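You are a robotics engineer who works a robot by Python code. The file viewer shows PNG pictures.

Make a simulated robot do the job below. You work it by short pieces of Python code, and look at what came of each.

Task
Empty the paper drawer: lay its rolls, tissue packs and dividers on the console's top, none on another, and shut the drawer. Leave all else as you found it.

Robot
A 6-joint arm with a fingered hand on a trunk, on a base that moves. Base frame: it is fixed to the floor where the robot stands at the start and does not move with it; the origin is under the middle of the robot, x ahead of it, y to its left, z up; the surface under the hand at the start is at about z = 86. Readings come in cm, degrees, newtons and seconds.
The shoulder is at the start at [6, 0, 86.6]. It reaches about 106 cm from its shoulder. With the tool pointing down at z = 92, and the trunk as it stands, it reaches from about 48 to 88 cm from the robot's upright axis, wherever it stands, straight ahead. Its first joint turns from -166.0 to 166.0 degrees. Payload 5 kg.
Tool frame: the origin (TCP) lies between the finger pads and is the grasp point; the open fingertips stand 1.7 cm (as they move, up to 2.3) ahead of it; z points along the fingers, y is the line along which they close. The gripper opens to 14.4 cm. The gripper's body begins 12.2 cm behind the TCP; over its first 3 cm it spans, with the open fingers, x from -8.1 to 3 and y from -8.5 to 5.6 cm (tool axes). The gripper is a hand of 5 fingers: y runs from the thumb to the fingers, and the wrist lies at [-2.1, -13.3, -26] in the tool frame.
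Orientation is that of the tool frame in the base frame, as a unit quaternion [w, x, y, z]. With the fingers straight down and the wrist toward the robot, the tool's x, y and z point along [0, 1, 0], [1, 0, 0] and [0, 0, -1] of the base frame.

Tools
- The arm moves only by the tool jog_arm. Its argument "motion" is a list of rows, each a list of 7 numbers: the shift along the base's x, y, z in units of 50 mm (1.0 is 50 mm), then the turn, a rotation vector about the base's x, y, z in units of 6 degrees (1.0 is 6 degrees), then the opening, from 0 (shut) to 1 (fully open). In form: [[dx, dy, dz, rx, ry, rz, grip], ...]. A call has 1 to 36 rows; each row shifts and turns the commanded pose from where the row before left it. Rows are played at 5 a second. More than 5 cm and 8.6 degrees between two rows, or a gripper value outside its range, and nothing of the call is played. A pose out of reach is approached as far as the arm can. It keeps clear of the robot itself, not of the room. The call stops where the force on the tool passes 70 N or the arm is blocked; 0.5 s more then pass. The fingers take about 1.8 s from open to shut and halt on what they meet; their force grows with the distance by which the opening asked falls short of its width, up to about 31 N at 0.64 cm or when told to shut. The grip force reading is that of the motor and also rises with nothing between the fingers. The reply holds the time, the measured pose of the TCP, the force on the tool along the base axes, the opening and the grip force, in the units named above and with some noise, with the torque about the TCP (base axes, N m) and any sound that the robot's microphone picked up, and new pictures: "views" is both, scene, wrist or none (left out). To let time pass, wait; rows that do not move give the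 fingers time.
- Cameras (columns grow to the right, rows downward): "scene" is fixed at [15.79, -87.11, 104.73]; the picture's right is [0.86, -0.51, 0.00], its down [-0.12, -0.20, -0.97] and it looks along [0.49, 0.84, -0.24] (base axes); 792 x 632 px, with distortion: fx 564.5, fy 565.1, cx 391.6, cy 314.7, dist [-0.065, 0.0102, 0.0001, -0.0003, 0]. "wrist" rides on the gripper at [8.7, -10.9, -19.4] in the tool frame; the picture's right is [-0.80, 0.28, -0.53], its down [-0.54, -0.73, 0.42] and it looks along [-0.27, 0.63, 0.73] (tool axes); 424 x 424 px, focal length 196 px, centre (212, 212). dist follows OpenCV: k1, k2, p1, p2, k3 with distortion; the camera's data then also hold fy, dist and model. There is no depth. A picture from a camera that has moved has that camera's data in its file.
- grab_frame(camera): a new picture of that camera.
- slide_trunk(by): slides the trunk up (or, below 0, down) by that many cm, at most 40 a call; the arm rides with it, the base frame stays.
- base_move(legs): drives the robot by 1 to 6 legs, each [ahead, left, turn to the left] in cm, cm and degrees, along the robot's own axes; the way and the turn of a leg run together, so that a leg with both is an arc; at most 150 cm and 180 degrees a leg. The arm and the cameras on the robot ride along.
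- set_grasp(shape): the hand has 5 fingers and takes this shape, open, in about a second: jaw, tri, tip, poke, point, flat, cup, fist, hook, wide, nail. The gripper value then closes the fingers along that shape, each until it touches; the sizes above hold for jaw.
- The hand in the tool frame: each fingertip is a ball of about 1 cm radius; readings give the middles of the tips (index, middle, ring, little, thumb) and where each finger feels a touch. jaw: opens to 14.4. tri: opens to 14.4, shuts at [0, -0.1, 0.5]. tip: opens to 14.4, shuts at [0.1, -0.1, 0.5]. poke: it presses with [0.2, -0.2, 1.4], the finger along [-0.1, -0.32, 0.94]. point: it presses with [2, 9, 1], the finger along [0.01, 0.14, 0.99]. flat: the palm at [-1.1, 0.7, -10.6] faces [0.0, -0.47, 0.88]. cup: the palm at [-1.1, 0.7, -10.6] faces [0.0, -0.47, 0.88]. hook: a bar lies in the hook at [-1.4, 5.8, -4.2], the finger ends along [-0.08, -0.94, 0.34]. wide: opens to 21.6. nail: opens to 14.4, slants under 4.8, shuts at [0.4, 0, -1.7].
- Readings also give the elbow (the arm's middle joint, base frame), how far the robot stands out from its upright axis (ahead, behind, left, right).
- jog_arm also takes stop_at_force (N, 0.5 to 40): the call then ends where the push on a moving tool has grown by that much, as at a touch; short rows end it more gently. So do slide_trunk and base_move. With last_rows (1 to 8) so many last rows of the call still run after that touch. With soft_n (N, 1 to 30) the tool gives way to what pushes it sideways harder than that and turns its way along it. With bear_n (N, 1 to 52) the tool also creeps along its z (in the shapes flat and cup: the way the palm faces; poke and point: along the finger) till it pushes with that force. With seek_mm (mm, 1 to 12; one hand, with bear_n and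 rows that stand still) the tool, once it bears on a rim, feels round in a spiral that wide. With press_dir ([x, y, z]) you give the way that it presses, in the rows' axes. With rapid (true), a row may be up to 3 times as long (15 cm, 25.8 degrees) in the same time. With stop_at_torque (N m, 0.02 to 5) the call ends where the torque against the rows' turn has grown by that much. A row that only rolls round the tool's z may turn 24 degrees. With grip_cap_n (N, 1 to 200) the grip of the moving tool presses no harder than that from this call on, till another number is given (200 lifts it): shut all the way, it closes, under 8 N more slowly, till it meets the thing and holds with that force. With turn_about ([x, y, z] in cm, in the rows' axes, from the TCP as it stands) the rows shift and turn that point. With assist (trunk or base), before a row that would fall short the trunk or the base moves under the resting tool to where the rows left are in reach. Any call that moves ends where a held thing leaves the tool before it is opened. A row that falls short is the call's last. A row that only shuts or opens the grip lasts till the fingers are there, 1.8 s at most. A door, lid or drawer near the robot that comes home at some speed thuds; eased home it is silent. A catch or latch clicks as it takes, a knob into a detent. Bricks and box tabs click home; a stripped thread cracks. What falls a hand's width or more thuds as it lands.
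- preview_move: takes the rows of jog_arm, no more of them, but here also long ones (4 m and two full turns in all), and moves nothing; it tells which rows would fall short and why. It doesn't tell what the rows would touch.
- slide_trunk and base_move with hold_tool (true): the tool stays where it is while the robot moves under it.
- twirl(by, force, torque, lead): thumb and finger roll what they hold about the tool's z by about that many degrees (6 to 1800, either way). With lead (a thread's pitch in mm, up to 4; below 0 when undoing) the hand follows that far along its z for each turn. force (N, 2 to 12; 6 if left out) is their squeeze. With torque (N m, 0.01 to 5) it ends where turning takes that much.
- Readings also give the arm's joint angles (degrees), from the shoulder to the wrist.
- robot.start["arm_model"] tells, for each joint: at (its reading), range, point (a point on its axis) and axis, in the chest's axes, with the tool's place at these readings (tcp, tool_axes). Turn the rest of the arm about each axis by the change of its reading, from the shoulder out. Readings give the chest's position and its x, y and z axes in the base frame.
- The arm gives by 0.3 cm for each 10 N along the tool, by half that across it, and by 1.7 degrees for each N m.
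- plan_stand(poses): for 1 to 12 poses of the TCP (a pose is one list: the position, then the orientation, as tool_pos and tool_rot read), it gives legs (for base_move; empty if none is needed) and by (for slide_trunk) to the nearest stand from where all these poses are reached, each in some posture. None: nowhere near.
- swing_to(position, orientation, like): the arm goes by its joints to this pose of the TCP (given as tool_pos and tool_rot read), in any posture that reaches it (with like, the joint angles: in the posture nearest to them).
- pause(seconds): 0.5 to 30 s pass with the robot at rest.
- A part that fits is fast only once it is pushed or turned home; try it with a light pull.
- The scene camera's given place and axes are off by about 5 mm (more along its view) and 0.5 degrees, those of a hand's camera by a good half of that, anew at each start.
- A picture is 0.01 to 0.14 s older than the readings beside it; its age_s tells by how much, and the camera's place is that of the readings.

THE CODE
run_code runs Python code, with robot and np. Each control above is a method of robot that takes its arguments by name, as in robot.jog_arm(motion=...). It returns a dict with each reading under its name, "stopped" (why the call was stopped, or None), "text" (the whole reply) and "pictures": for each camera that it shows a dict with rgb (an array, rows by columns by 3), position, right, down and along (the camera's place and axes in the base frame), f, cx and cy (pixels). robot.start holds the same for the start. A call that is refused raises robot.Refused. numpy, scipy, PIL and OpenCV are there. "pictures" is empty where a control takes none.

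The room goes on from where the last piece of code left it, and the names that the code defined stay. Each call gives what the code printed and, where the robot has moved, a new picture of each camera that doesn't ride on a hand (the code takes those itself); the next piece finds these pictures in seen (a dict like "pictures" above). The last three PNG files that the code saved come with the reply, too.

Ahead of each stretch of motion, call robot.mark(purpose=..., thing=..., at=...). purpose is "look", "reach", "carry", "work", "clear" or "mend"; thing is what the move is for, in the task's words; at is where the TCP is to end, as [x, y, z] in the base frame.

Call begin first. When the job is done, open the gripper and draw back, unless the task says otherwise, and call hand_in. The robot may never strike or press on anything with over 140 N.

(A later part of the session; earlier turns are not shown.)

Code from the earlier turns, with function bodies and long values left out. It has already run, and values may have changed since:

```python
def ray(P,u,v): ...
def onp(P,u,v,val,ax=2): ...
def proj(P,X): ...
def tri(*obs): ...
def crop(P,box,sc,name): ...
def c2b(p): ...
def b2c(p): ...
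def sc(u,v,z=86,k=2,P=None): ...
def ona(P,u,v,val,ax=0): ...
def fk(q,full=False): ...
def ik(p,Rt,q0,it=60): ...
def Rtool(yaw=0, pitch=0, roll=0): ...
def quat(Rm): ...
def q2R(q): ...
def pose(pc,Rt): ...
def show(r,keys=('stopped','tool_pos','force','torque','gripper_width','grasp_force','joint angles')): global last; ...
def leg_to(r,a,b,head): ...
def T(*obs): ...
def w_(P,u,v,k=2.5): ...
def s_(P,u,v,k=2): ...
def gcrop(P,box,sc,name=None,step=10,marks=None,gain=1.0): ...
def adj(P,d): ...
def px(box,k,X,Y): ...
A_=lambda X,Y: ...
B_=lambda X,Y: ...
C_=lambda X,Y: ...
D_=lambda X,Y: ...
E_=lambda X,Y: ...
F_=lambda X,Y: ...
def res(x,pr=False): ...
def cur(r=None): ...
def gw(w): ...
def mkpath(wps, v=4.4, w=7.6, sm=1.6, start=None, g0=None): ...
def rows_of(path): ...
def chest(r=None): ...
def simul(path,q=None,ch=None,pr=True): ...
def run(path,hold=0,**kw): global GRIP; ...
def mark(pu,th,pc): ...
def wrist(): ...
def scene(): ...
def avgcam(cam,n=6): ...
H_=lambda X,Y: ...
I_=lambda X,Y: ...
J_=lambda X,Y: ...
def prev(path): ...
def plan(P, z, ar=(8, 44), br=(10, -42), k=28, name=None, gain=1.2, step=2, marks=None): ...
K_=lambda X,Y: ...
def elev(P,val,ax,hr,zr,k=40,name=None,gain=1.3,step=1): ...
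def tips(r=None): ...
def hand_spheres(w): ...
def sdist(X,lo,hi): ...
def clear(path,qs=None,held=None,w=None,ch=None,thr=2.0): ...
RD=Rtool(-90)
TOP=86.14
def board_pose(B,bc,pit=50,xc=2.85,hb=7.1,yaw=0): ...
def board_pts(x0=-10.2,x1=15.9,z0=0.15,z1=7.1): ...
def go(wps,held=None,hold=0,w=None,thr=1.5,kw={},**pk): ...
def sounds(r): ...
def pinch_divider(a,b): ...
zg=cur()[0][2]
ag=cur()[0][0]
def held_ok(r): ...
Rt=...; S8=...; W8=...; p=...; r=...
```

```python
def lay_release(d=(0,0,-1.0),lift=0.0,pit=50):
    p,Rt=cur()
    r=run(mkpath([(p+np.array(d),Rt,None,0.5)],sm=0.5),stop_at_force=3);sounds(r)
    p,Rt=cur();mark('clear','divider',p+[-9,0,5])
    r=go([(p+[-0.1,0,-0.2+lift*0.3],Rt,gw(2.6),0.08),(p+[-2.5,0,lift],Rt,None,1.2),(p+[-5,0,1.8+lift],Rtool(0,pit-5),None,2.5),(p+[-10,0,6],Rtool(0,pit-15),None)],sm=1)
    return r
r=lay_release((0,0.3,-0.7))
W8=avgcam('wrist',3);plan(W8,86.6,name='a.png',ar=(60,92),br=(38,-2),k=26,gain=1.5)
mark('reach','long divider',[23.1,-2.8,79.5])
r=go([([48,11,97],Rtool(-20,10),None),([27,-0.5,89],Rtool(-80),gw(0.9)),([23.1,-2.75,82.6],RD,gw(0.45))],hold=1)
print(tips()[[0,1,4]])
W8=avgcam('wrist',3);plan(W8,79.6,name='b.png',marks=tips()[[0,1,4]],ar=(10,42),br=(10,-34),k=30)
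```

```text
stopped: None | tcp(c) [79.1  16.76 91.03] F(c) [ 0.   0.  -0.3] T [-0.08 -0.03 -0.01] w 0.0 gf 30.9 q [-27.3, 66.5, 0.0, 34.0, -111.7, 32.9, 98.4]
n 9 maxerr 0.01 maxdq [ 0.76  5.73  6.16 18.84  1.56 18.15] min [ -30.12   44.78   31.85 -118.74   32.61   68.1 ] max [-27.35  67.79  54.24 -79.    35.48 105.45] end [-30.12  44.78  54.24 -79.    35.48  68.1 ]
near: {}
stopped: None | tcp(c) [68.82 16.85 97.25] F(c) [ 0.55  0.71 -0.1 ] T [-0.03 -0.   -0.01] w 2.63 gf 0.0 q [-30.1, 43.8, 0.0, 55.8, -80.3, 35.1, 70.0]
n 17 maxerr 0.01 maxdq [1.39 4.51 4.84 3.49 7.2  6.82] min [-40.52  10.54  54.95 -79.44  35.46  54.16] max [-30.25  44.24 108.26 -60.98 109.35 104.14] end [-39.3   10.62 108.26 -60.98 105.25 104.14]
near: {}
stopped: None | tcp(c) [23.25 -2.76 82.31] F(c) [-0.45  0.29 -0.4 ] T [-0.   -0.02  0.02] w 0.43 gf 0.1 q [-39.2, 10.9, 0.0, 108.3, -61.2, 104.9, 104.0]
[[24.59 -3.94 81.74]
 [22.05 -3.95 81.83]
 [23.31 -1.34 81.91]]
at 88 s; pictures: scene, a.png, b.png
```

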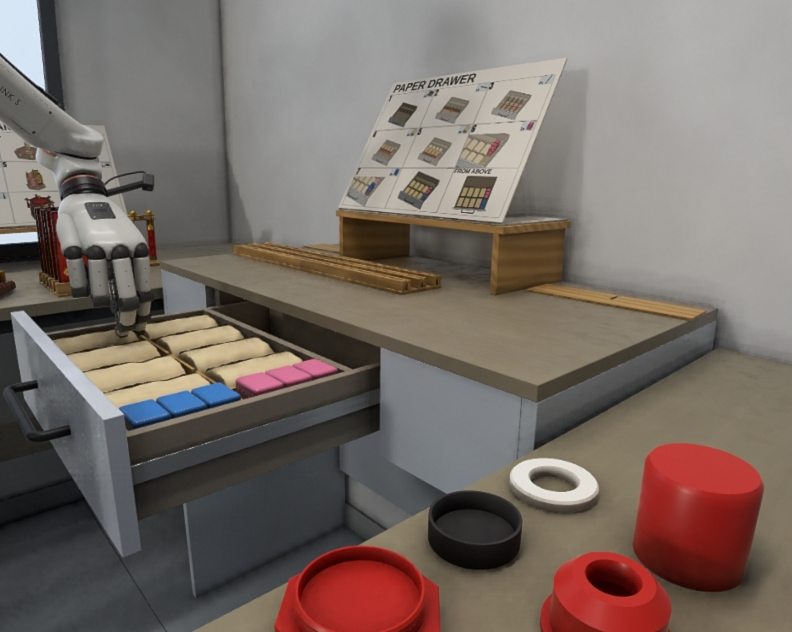

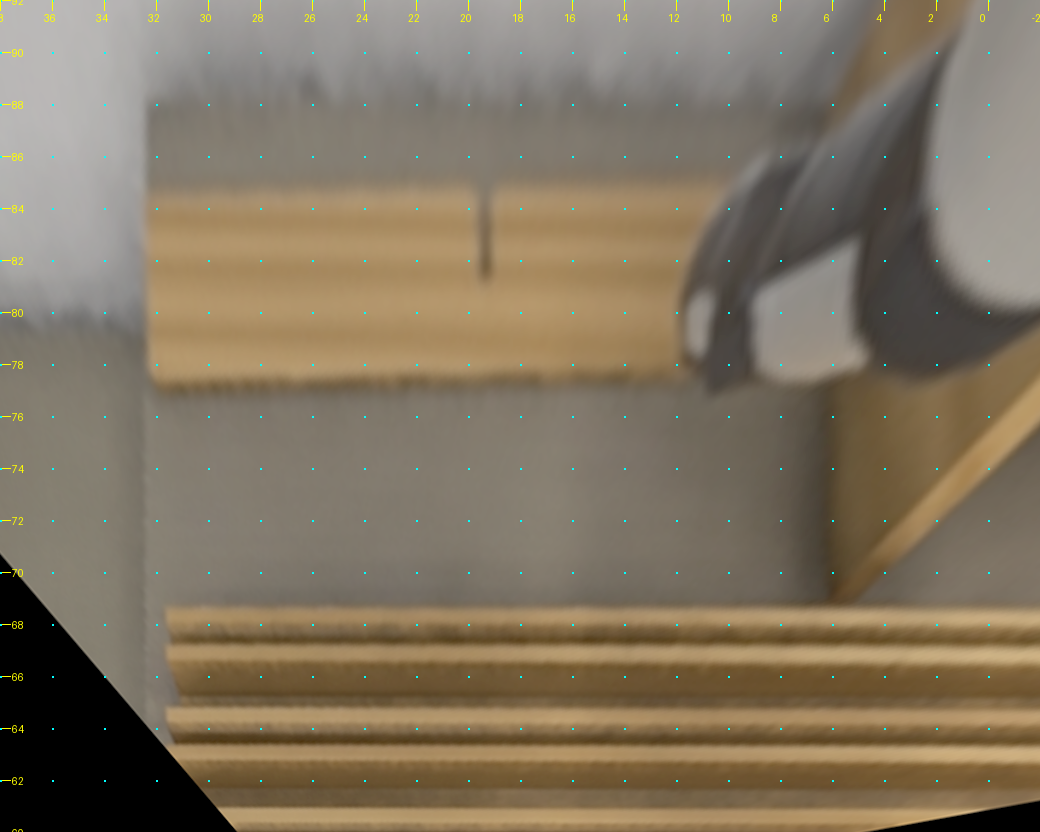

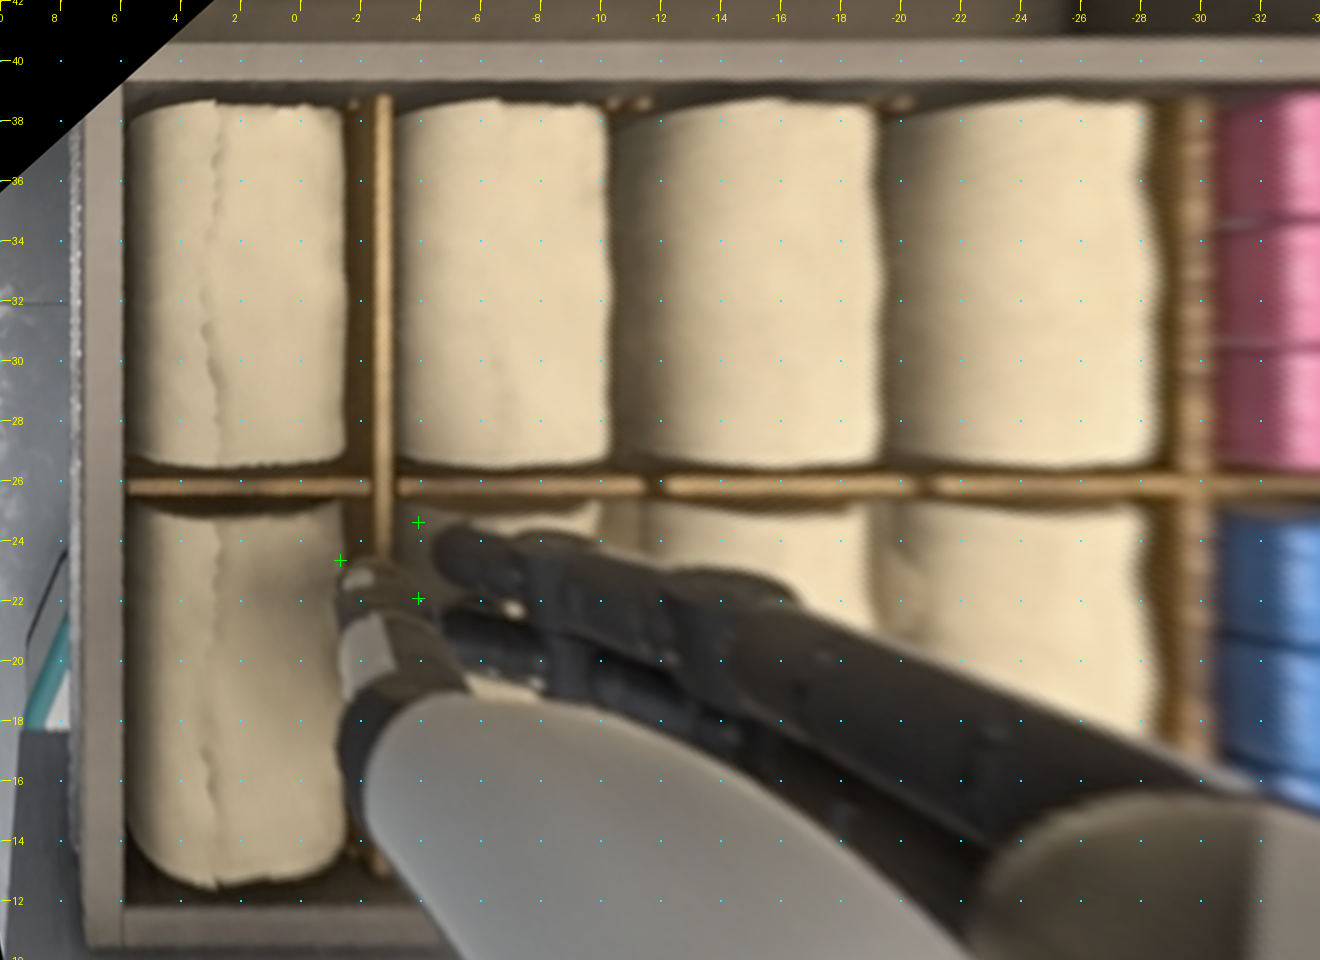

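```python
r=pinch_divider(23.05,-2.8)
zg=cur()[0][2];ag=cur()[0][0]
if held_ok(r) and zg<80.1:
    hb=zg-72.6;HB1=board_pts(12.85-ag,38.95-ag,hb-7,hb)
    pe,Re=board_pose(75.6,19.4,45,25.9-ag,hb)
    mark('carry','long divider',pe)
    r=go([([23.05,-2.8,81.5],RD,0,1.0),([23.05,-2.8,88],RD,0,2.5),([23.3,-2.8,96],RD,0),([42,10,98],Rtool(-30,5),None),([58,16.9,98],Rtool(0,32),None),(pe+[-2,0.3,4],Re,None),(pe+[0,0.3,1.0],Re,None,2)],held=HB1,hold=1)
    print(r['fingertips'],r.get('touch'))
    W8=avgcam('wrist',4)
    p,Rt=cur();m=c2b(p+HB1[[0,1,-2,-1]]@Rt.T);print(b2c(m))
    gcrop(W8,(0,0,424,424),2.5,'w.png',20,marks=proj(W8,m))
```

```text
stopped: None | tcp(c) [23.15 -2.85 79.54] F(c) [0.42 1.65 6.4 ] T [-0.07  0.01  0.03] w 0.43 gf 0.1 q [-38.8, 12.6, 0.0, 110.2, -58.6, 100.3, 108.0]
[[24.47 -4.05 78.96]
 [21.86 -3.95 79.05]
 [23.23 -1.43 79.16]] [None, None, None, None, [0.03, -0.29, 0.4]]
stopped: None | tcp(c) [23.11 -2.87 79.62] F(c) [-0.57 -0.3   7.2 ] T [-0.03  0.05 -0.03] w 0.0 gf 31.3 q [-38.8, 12.5, 0.0, 110.4, -58.5, 100.2, 108.2]
[[1.26, 0.66, 0.57], [-1.23, 0.8, 0.46], [-3.52, -0.97, -8.26], [-5.07, -1.17, -9.1], [-0.03, -1.29, 0.37]] [[1.1, 0.03, 0.46], [-1.19, 0.01, 0.51], None, None, [-0.04, -0.41, 0.38]]
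n 26 maxerr 0.01 maxdq [ 1.57  6.08  5.27 11.3   8.78 10.52] min [ -41.22    6.07   61.29 -116.73   36.58   55.25] max [-30.22  48.32 109.97 -58.6  126.17 108.  ] end [ -30.22   48.32   61.29 -116.73   36.58  105.42]
near: {'front/held': (1.1, 'held', 4), 'part/held': (0.1, 'held', 0), 'fwall/held': (-0.2, 'held', 4), 'legL/held': (1.4, 'held', 23), 'top/held': (1.2, 'held', 26)}
stopped: None | tcp(c) [71.13 17.08 92.1 ] F(c) [ 1.3  -0.66 -0.6 ] T [-0.02  0.05 -0.03] w 0.0 gf 31.0 q [-30.2, 48.0, 0.0, 61.9, -116.9, 36.6, 105.6]
[[1.26, 0.66, 0.57], [-1.33, 0.85, 0.48], [-3.57, -0.7, -9.29], [-5.21, -0.74, -9.98], [0.04, -1.09, 0.39]] [[1.23, 0.08, 0.6], [-1.45, 0.16, 0.51], None, None, [0.01, -0.28, 0.36]]
[[70.94  6.83 91.93]
 [75.86  6.8  86.95]
 [70.96 32.92 91.84]
 [75.88 32.9  86.86]]
at 97 s; pictures: scene, w.png
```

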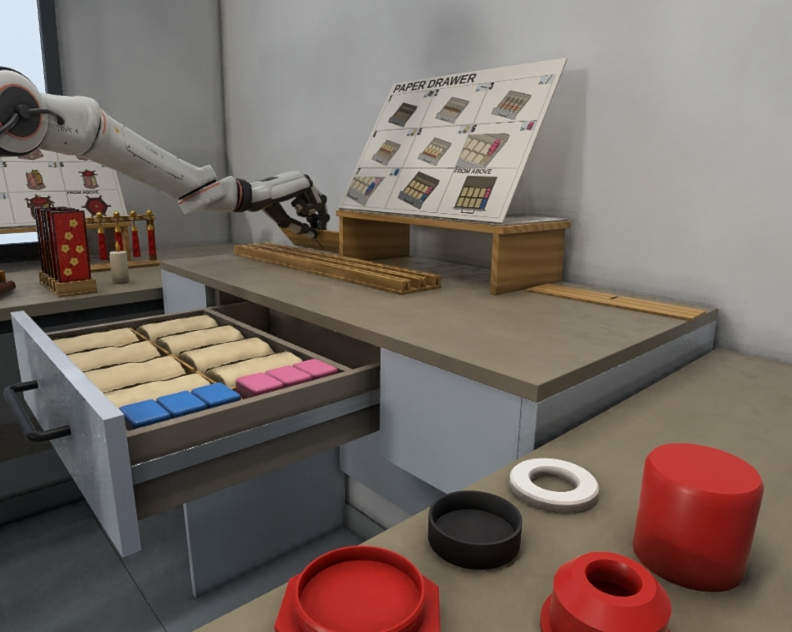

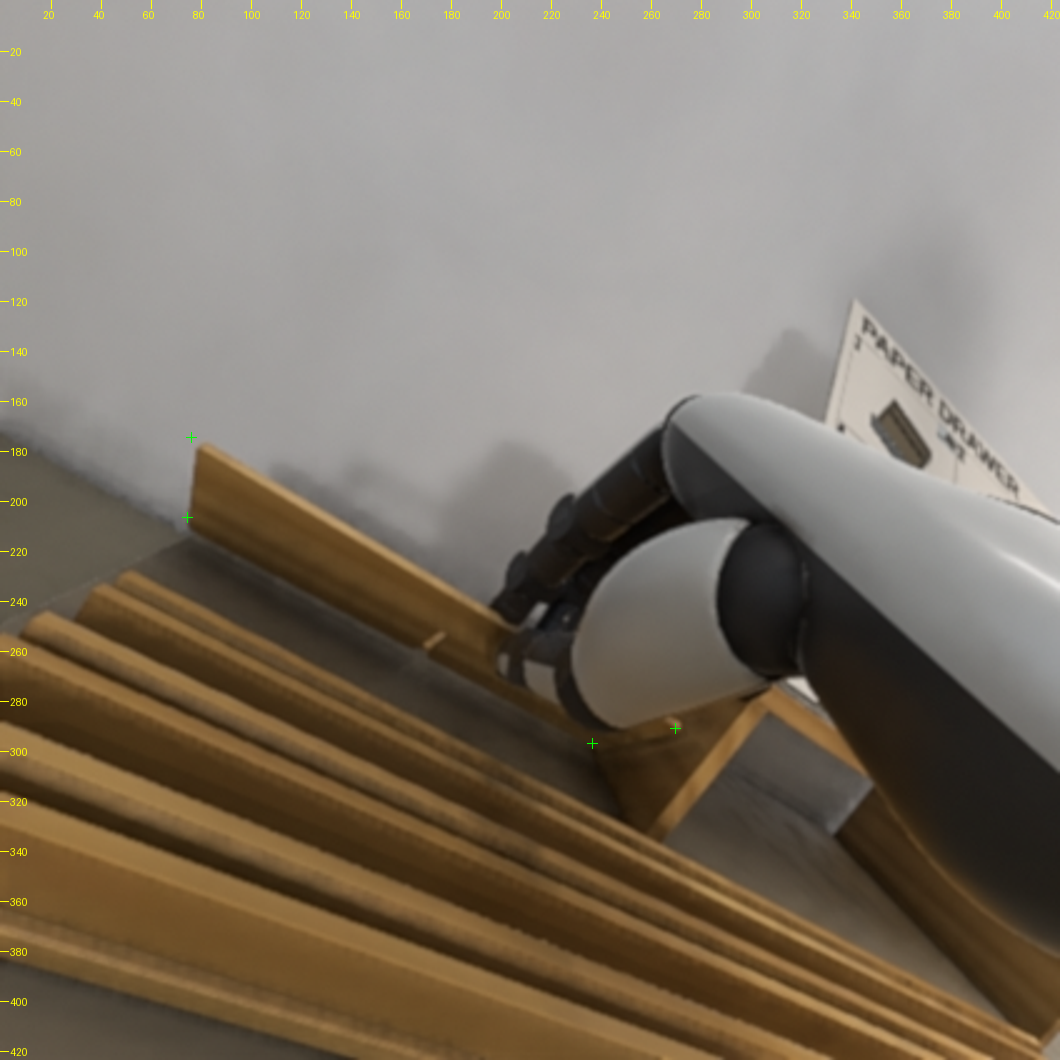

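```python
r=lay_release((0,-0.4,-0.65),lift=1.2,pit=45)
W8=avgcam('wrist',3);plan(W8,86.6,name='a.png',ar=(60,92),br=(38,-2),k=26,gain=1.5)
```

```text
stopped: None | tcp(c) [70.95 16.58 91.66] F(c) [ 0.65 -0.84 -0.5 ] T [ 0.01  0.02 -0.02] w 0.0 gf 30.8 q [-29.9, 47.7, 0.0, 63.4, -119.1, 36.7, 108.0]
n 9 maxerr 0.01 maxdq [ 0.82  4.47  2.55 19.    1.64 18.42] min [ -32.96   31.8    63.04 -120.52   35.96   68.46] max [-29.84  47.9   71.65 -77.5   38.08 109.37] end [-32.96  31.8   71.21 -77.5   38.08  68.46]
near: {'rack': (1.2, 'h6', 3)}
stopped: None | tcp(c) [60.91 16.44 97.59] F(c) [ 0.43 -0.39  0.1 ] T [ 0.02 -0.    0.02] w 2.44 gf 0.0 q [-33.0, 31.5, 0.0, 71.8, -78.4, 37.8, 69.3]
at 102 s; pictures: scene, a.png
```

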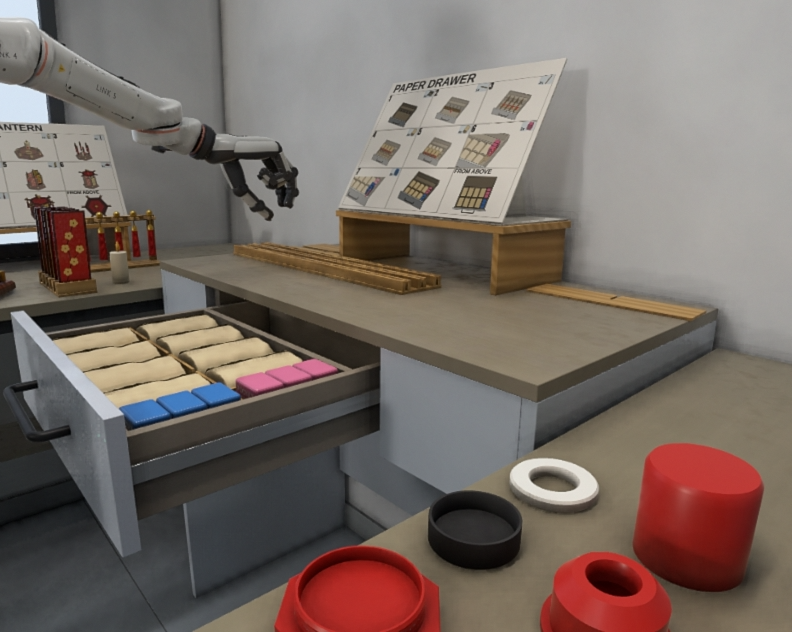

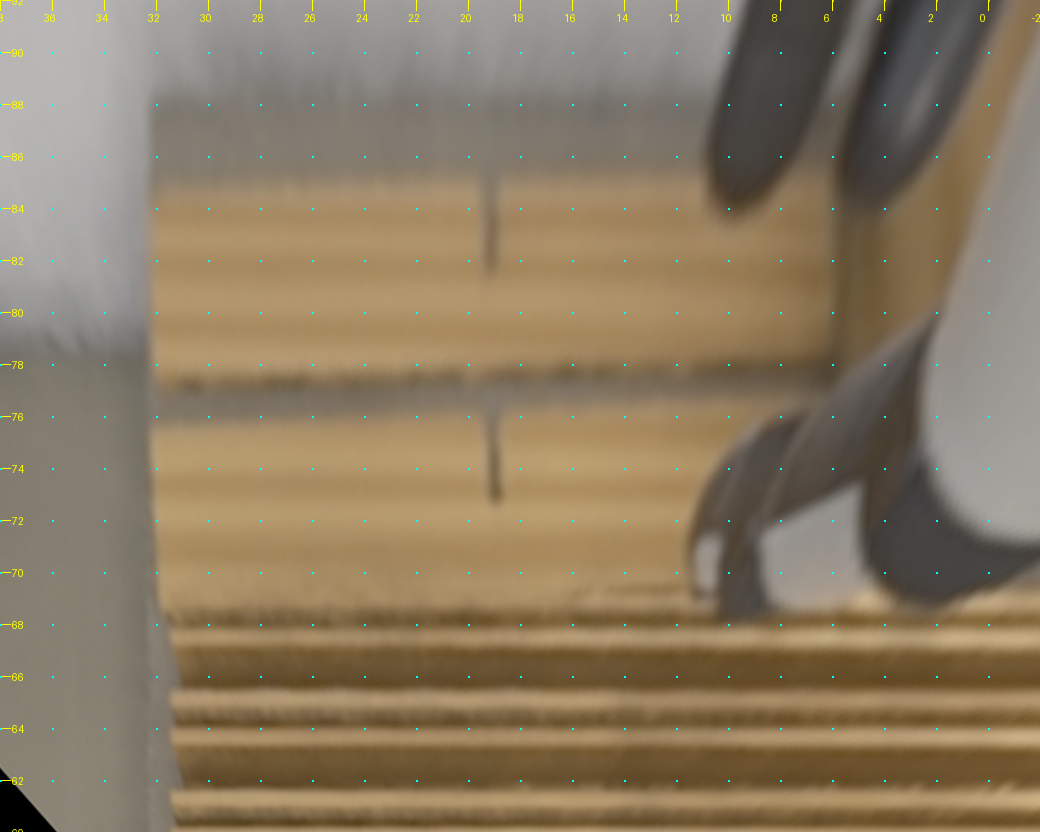

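```python
mark('reach','tissue pack',[28.6,-33.85,81.1])
r=robot.set_grasp(shape='tip');GRIP=1.0;show(r)
r=go([([44,-4,96],Rtool(-30,8),None),([31,-30,89],Rtool(-82),gw(8.3)),([28.6,-33.85,84],RD,gw(8.1))],hold=1)
print(r['fingertips']);print(tips()[[0,4]])
W9=avgcam('wrist',5);S9=avgcam('scene',6)
plan(W9,81.0,name='a.png',marks=tips()[[0,4]],ar=(10,42),br=(-20,-44),k=36)
gcrop(S9,(160,290,380,430),7,'b.png',20,gain=1.3,marks=proj(S9,c2b(tips()[[0,4]])))
```

```text
stopped: None | tcp(c) [60.92 16.42 97.58] F(c) [0.41 0.53 0.5 ] T [ 0.03 -0.01 -0.02] w 13.19 gf 0.1 q [-33.0, 31.5, 0.0, 71.8, -78.4, 37.9, 69.2]
n 17 maxerr 0.02 maxdq [4.15 4.01 4.2  2.74 4.68 4.54] min [-32.91  -0.12  71.82 -78.72  37.82  57.95] max [  1.02  31.64 117.04 -63.2   82.58  85.1 ] end [  1.02   1.63 117.04 -63.2   79.03  85.1 ]
near: {}
stopped: None | tcp(c) [ 28.8  -33.71  84.06] F(c) [ 0.06 -0.22  0.  ] T [-0.03  0.03  0.01] w 8.08 gf 0.1 q [0.9, 1.7, 0.0, 116.6, -63.0, 79.4, 84.8]
[[-0.04, 4.97, 0.6], [-1.14, -0.39, -6.69], [-3.64, -1.01, -7.83], [-5.17, -1.19, -8.82], [0.01, -5.25, 0.4]]
[[ 28.75 -38.68  83.43]
 [ 28.81 -28.46  83.69]]
at 108 s; pictures: scene, a.png, b.png
```

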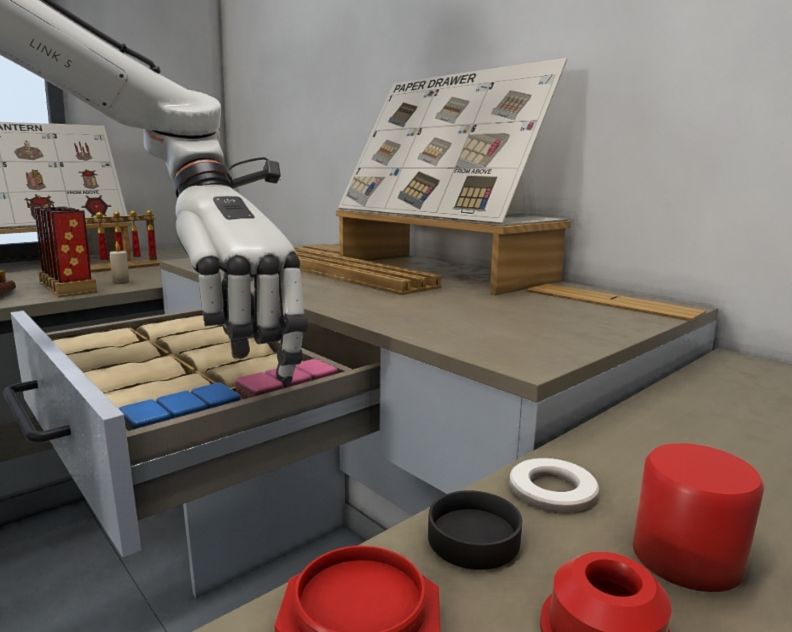

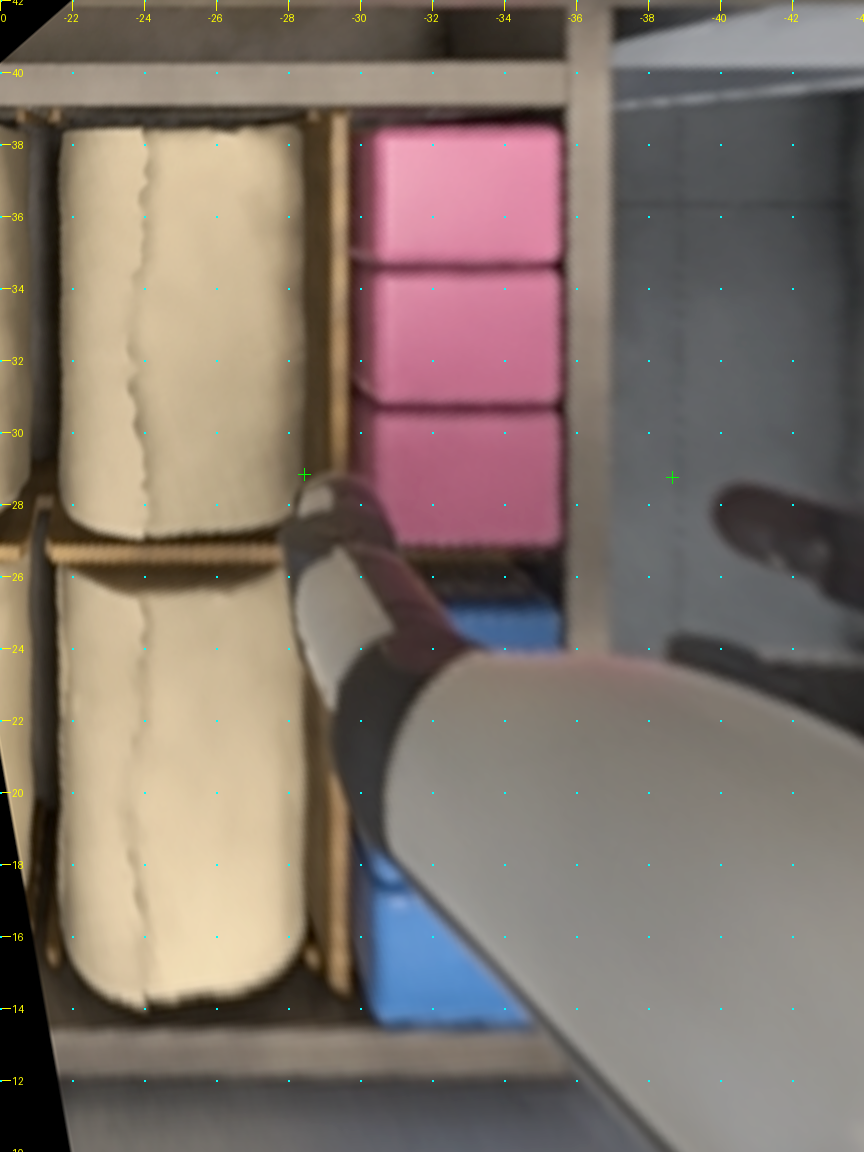

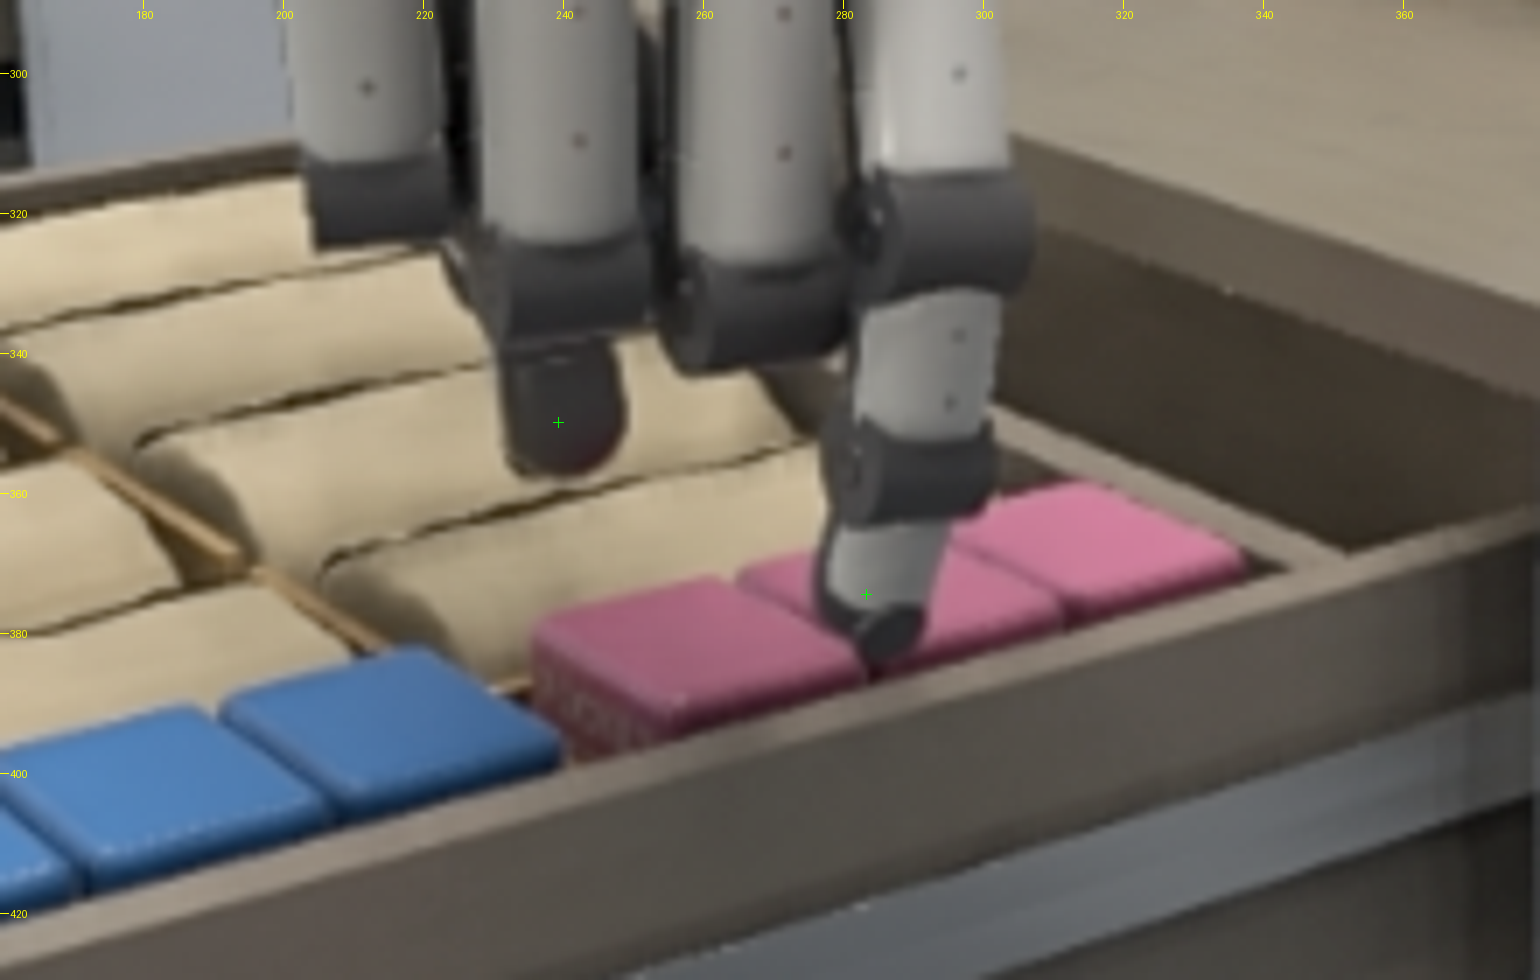

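```python
RP=Rtool(-90,2)
r=run(mkpath([([28.7,-33.95,82],RP,None,1.5),([28.7,-33.95,81.15],RP,None,0.6)],sm=0.5),stop_at_force=3);print(tips()[[0,4]])
r=robot.jog_arm(motion=[[0,0,0,0,0,0,gw(3.5)]]*2,grip_cap_n=8);GRIP=gw(3.5);show(r);print(tips()[[0,4]],r.get('touch'))
```

```text
stopped: None | tcp(c) [ 28.83 -33.96  81.05] F(c) [-0.43 -0.12  0.1 ] T [ 0.03 -0.01  0.02] w 8.08 gf 0.0 q [-0.3, 4.1, 0.0, 119.4, -65.9, 76.6, 91.5]
[[ 28.78 -38.96  80.66]
 [ 28.85 -28.74  80.43]]
stopped: None | tcp(c) [ 28.88 -33.93  81.07] F(c) [-0.41  0.49  1.4 ] T [-0.01 -0.02 -0.02] w 5.75 gf 7.9 q [-0.4, 4.1, 0.0, 119.3, -65.9, 76.7, 91.6]
[[ 28.84 -37.66  80.61]
 [ 28.85 -29.82  80.55]] [[0.08, 2.99, 0.8], None, None, None, [0.02, -3.48, 0.58]]
at 115 s; pictures: scene
```

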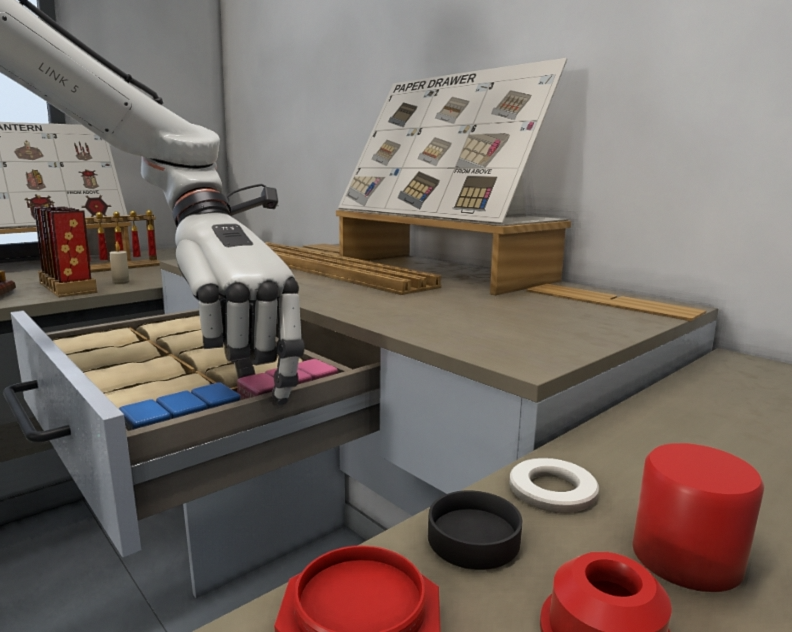

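```python
p,Rt=cur()
mark('carry','tissue pack',[54,26,94.5])
r=run(mkpath([(p+[0,0,1.1],Rt,None,0.3),(p+[0,0.25,1.8],Rt,None,0.3)],sm=0.5),hold=3);print(tips()[[0,4]],r.get('touch'));sounds(r)
S9=avgcam('scene',4);W9=avgcam('wrist',3)
gcrop(S9,(200,320,360,420),9,'b.png',20,gain=1.3);gcrop(W9,(130,150,290,330),6,'a.png',20,gain=1.3)
```

```text
stopped: None | tcp(c) [ 28.68 -33.61  82.87] F(c) [-0.06  4.39  1.6 ] T [-0.08  0.05 -0.06] w 4.09 gf 7.9 q [-0.9, 2.7, 0.0, 118.4, -66.0, 79.1, 89.2]
[[ 28.79 -35.92  82.59]
 [ 28.71 -30.09  82.32]] [[-0.32, 2.32, 1.43], None, None, None, [0.03, -2.86, 0.44]]
at 118 s; pictures: scene, b.png, a.png
```

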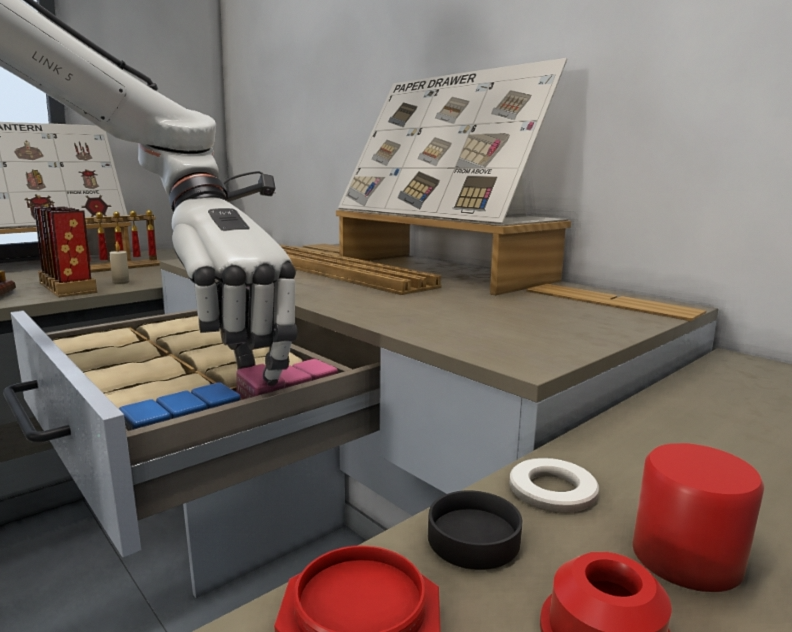

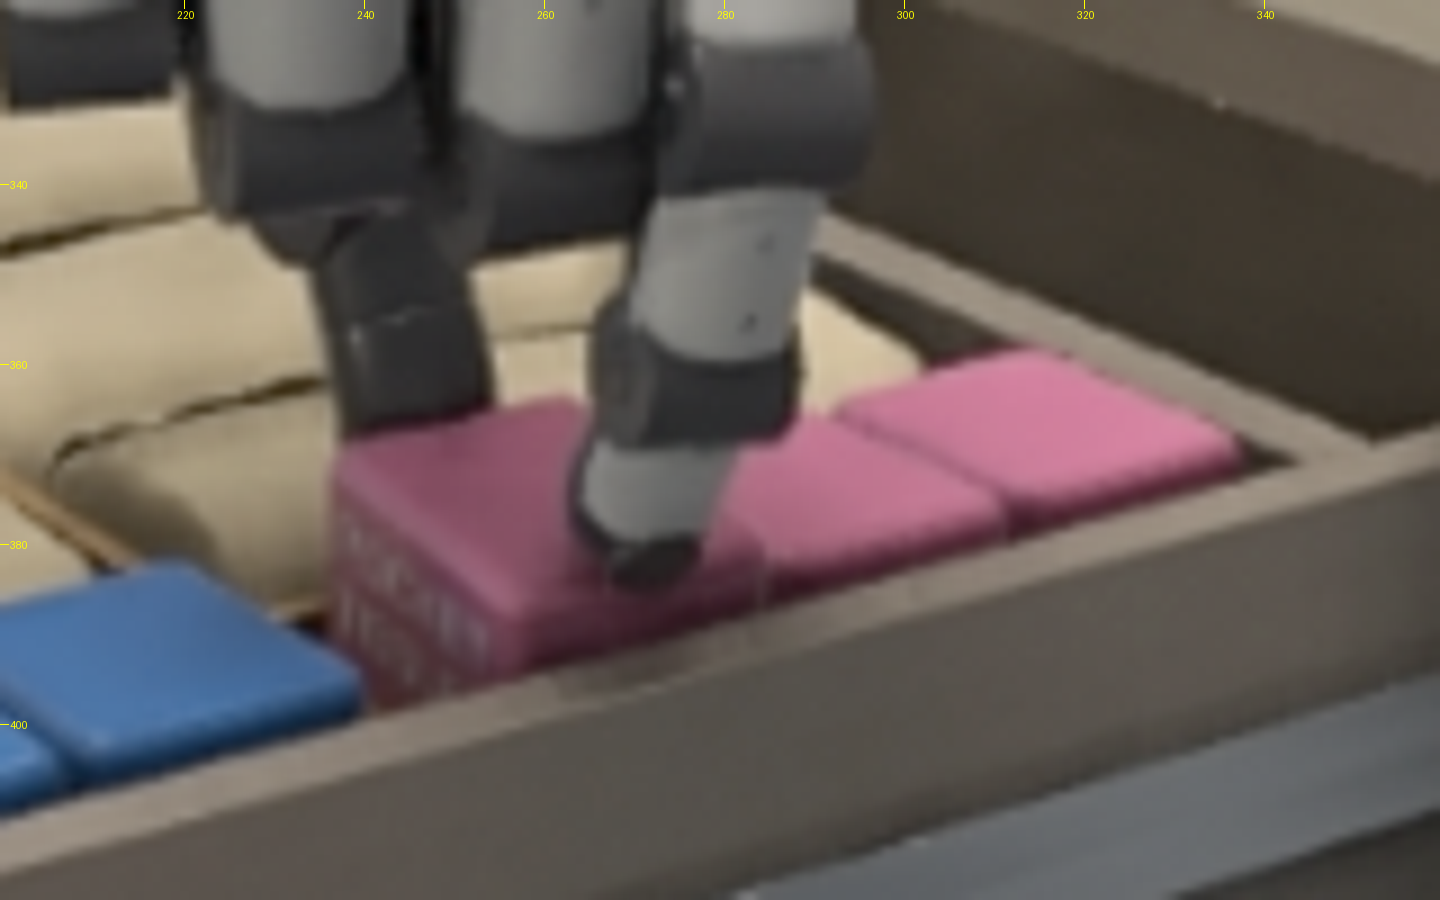

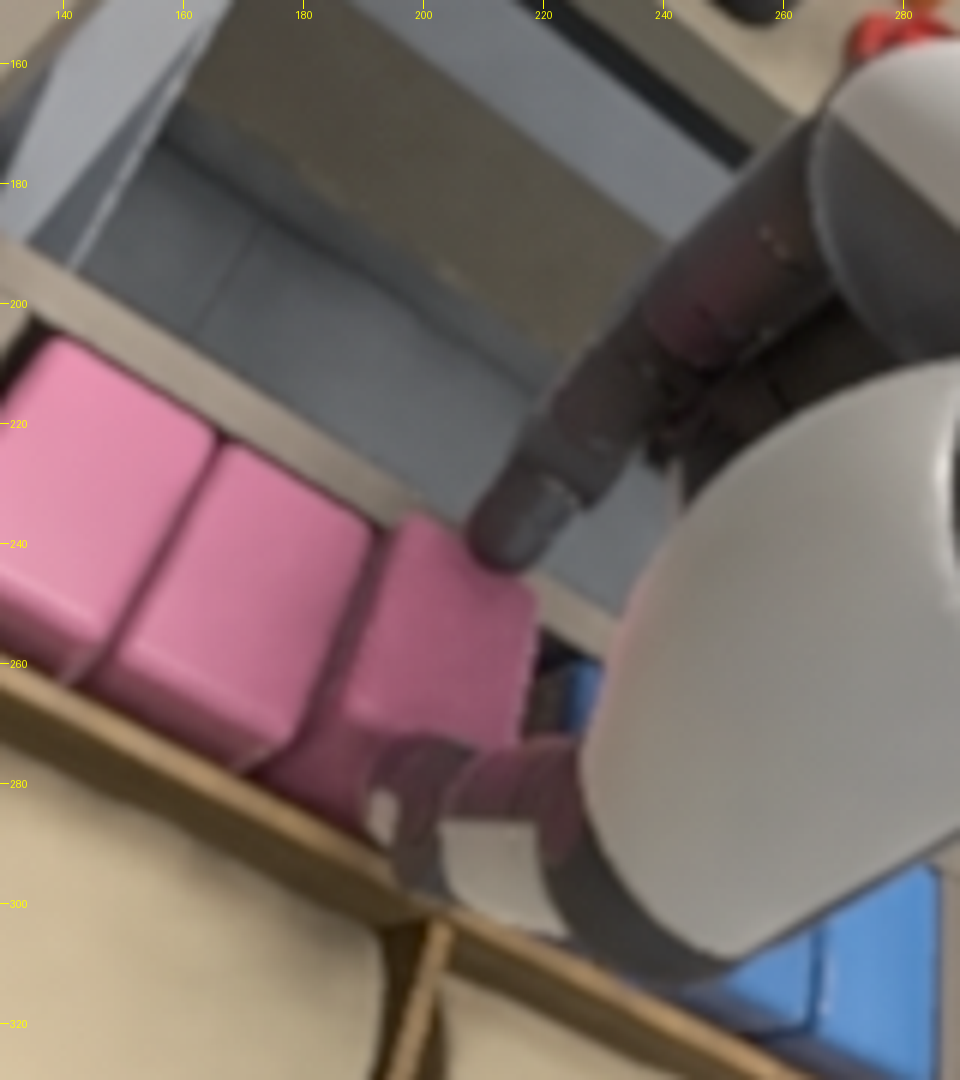

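```python
L_=lambda X,Y:px((200,320),9,X,Y);M_=lambda X,Y:px((130,150),6,X,Y)
print('left-back',T((S9,*L_(572,400)),(W9,*M_(345,712))))
print('right-back',T((S9,*L_(765,545)),(W9,*M_(412,515))))
print('right-front',T((S9,*L_(512,612)),(W9,*M_(540,603))))
print('pink3 right-back',T((S9,*L_(1243,452)),(W9,*M_(58,333))))
print('pink3 left-front',T((S9,*L_(838,408)),(W9,*M_(92,650))))
print(last['text'])
```

```text
left-back (array([ 30.4 , -31.03,  82.22]), [0.13, 0.13])
right-back (array([ 30.34, -35.96,  81.59]), [0.13, 0.13])
right-front (array([ 26.79, -35.8 ,  81.54]), [0.15, 0.15])
pink3 right-back (array([ 38.34, -35.6 ,  80.91]), [0.02, 0.02])
pink3 left-front (array([ 34.86, -30.4 ,  80.91]), [0.21, 0.21])
clock: 117.7
tool_pos: [34.57, -27.52, 82.87]
tool_rot: [0.021, 0.995, 0.096, 0.004]
force: [-0.9, 4.3, 1.6]
mean force: [-0.88, 3.4, 0.59]
torque: [-0.09, 0.03, -0.06]
gripper_width: 4.09
grasp_force: 7.9
shape: tip
fingertips: [[0.1, 2.3, 0.38], [-1.19, -0.27, -8.39], [-3.56, -0.56, -9.33], [-5.23, -0.83, -9.94], [0.03, -3.54, 0.4]]
touch: [[-0.32, 2.32, 1.43], -, -, -, [0.03, -2.86, 0.44]]
joint angles: [-0.9, 2.7, 0.0, 118.4, -66.0, 79.1, 89.2]
elbow: [-6.76, -21.71, 125.93]
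joints allow a turn about the tool's z of: [150.0, -60.0]
trunk travel left (down, up): [-31.9, 27.1]
robot x, y, heading: [-18.41, -23.88, 11.2]
stands out: [61.4, 31.9, 31.9, 31.9]
chest position: [-18.09, -23.82, 91.03]
chest axes: [[0.9814, 0.1918, -0.0007], [-0.1918, 0.9814, -0.0006], [0.0005, 0.0007, 1.0]]
at 118 s; pictures: none, as the robot has not moved
```

```python
RP=Rtool(-90,-5)
mark('mend','tissue pack',[28.75,-34.4,80.6])
p,Rt=cur()
r=run(mkpath([(p+[0,-0.3,-0.2],Rt,gw(7.2),0.25),([28.75,-33.95,81.6],RP,None,1.0),([28.75,-33.95,80.62],RP,gw(6.9),0.6)],sm=0.5),stop_at_force=6);print(tips()[[0,4]],r.get('touch'));sounds(r)
p,Rt=cur()
r=run(mkpath([([28.75,-34.8,80.62],RP,gw(6.4),0.3)],sm=0.3),stop_at_force=3.5);print(tips()[[0,4]],r.get('touch'));print(r['fingertips'])
```

```text
stopped: None | tcp(c) [ 28.73 -34.18  80.7 ] F(c) [-0.12 -0.08  0.4 ] T [ 0.03 -0.03  0.  ] w 6.81 gf 0.1 q [4.2, 3.6, 0.0, 118.3, -57.2, 72.3, 85.1]
[[ 28.78 -38.56  79.79]
 [ 28.71 -29.58  80.72]] [None, None, None, None, [-0.05, -3.96, 0.87]]
stopped: stopped in row 3: the force on the tool changed by as much as was asked; the commanded pose now lies on the row's line, as far along as the tool got | tcp(c) [ 28.69 -34.36  80.65] F(c) [-0.13  2.98  1.8 ] T [0.07 0.03 0.04] w 6.4 gf 0.0 q [4.5, 3.5, 0.0, 118.3, -56.9, 71.9, 84.8]
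[[ 28.63 -38.62  79.68]
 [ 28.66 -29.79  80.66]] [None, None, None, None, [0.02, -3.63, 0.49]]
[[-0.06, 4.33, 0.59], [-1.19, -0.45, -6.64], [-3.47, -1.02, -7.9], [-5.12, -1.04, -8.91], [-0.04, -4.55, 0.39]]
at 121 s; pictures: scene
```

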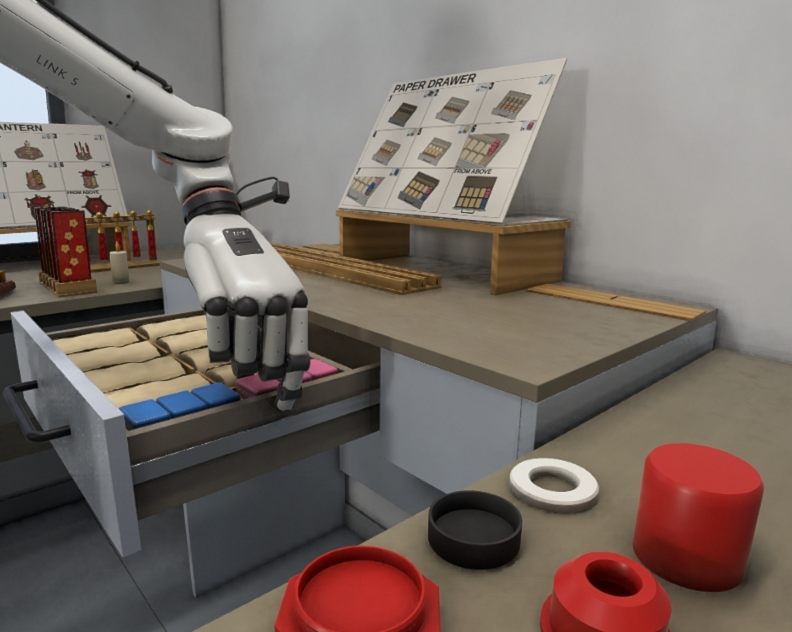

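```python
p,Rt=cur();mark('carry','tissue pack',[54,26,94.5])
PD=[float(v) for v in c2b([0,-1,0])]
r=run(mkpath([(p+[0,-0.2,2.3],Rt,None,0.3)],sm=0.3),bear_n=4.5,press_dir=PD);print(tips()[[0,4]],r.get('touch'));sounds(r)
S9=avgcam('scene',4);W9=avgcam('wrist',3)
gcrop(S9,(200,320,360,420),9,'b.png',20,gain=1.3);gcrop(W9,(130,150,290,330),6,'a.png',20,gain=1.3)
```

```text
stopped: None | tcp(c) [ 28.54 -34.34  82.85] F(c) [ 0.52  5.3  -0.6 ] T [-0.03  0.02  0.02] w 6.16 gf 0.0 q [4.7, 1.8, 0.0, 116.8, -56.9, 75.0, 81.4]
[[ 28.51 -38.44  81.92]
 [ 28.55 -30.07  82.75]] [None, None, None, None, [0.04, -3.43, 0.8]]
at 123 s; pictures: scene, b.png, a.png
```

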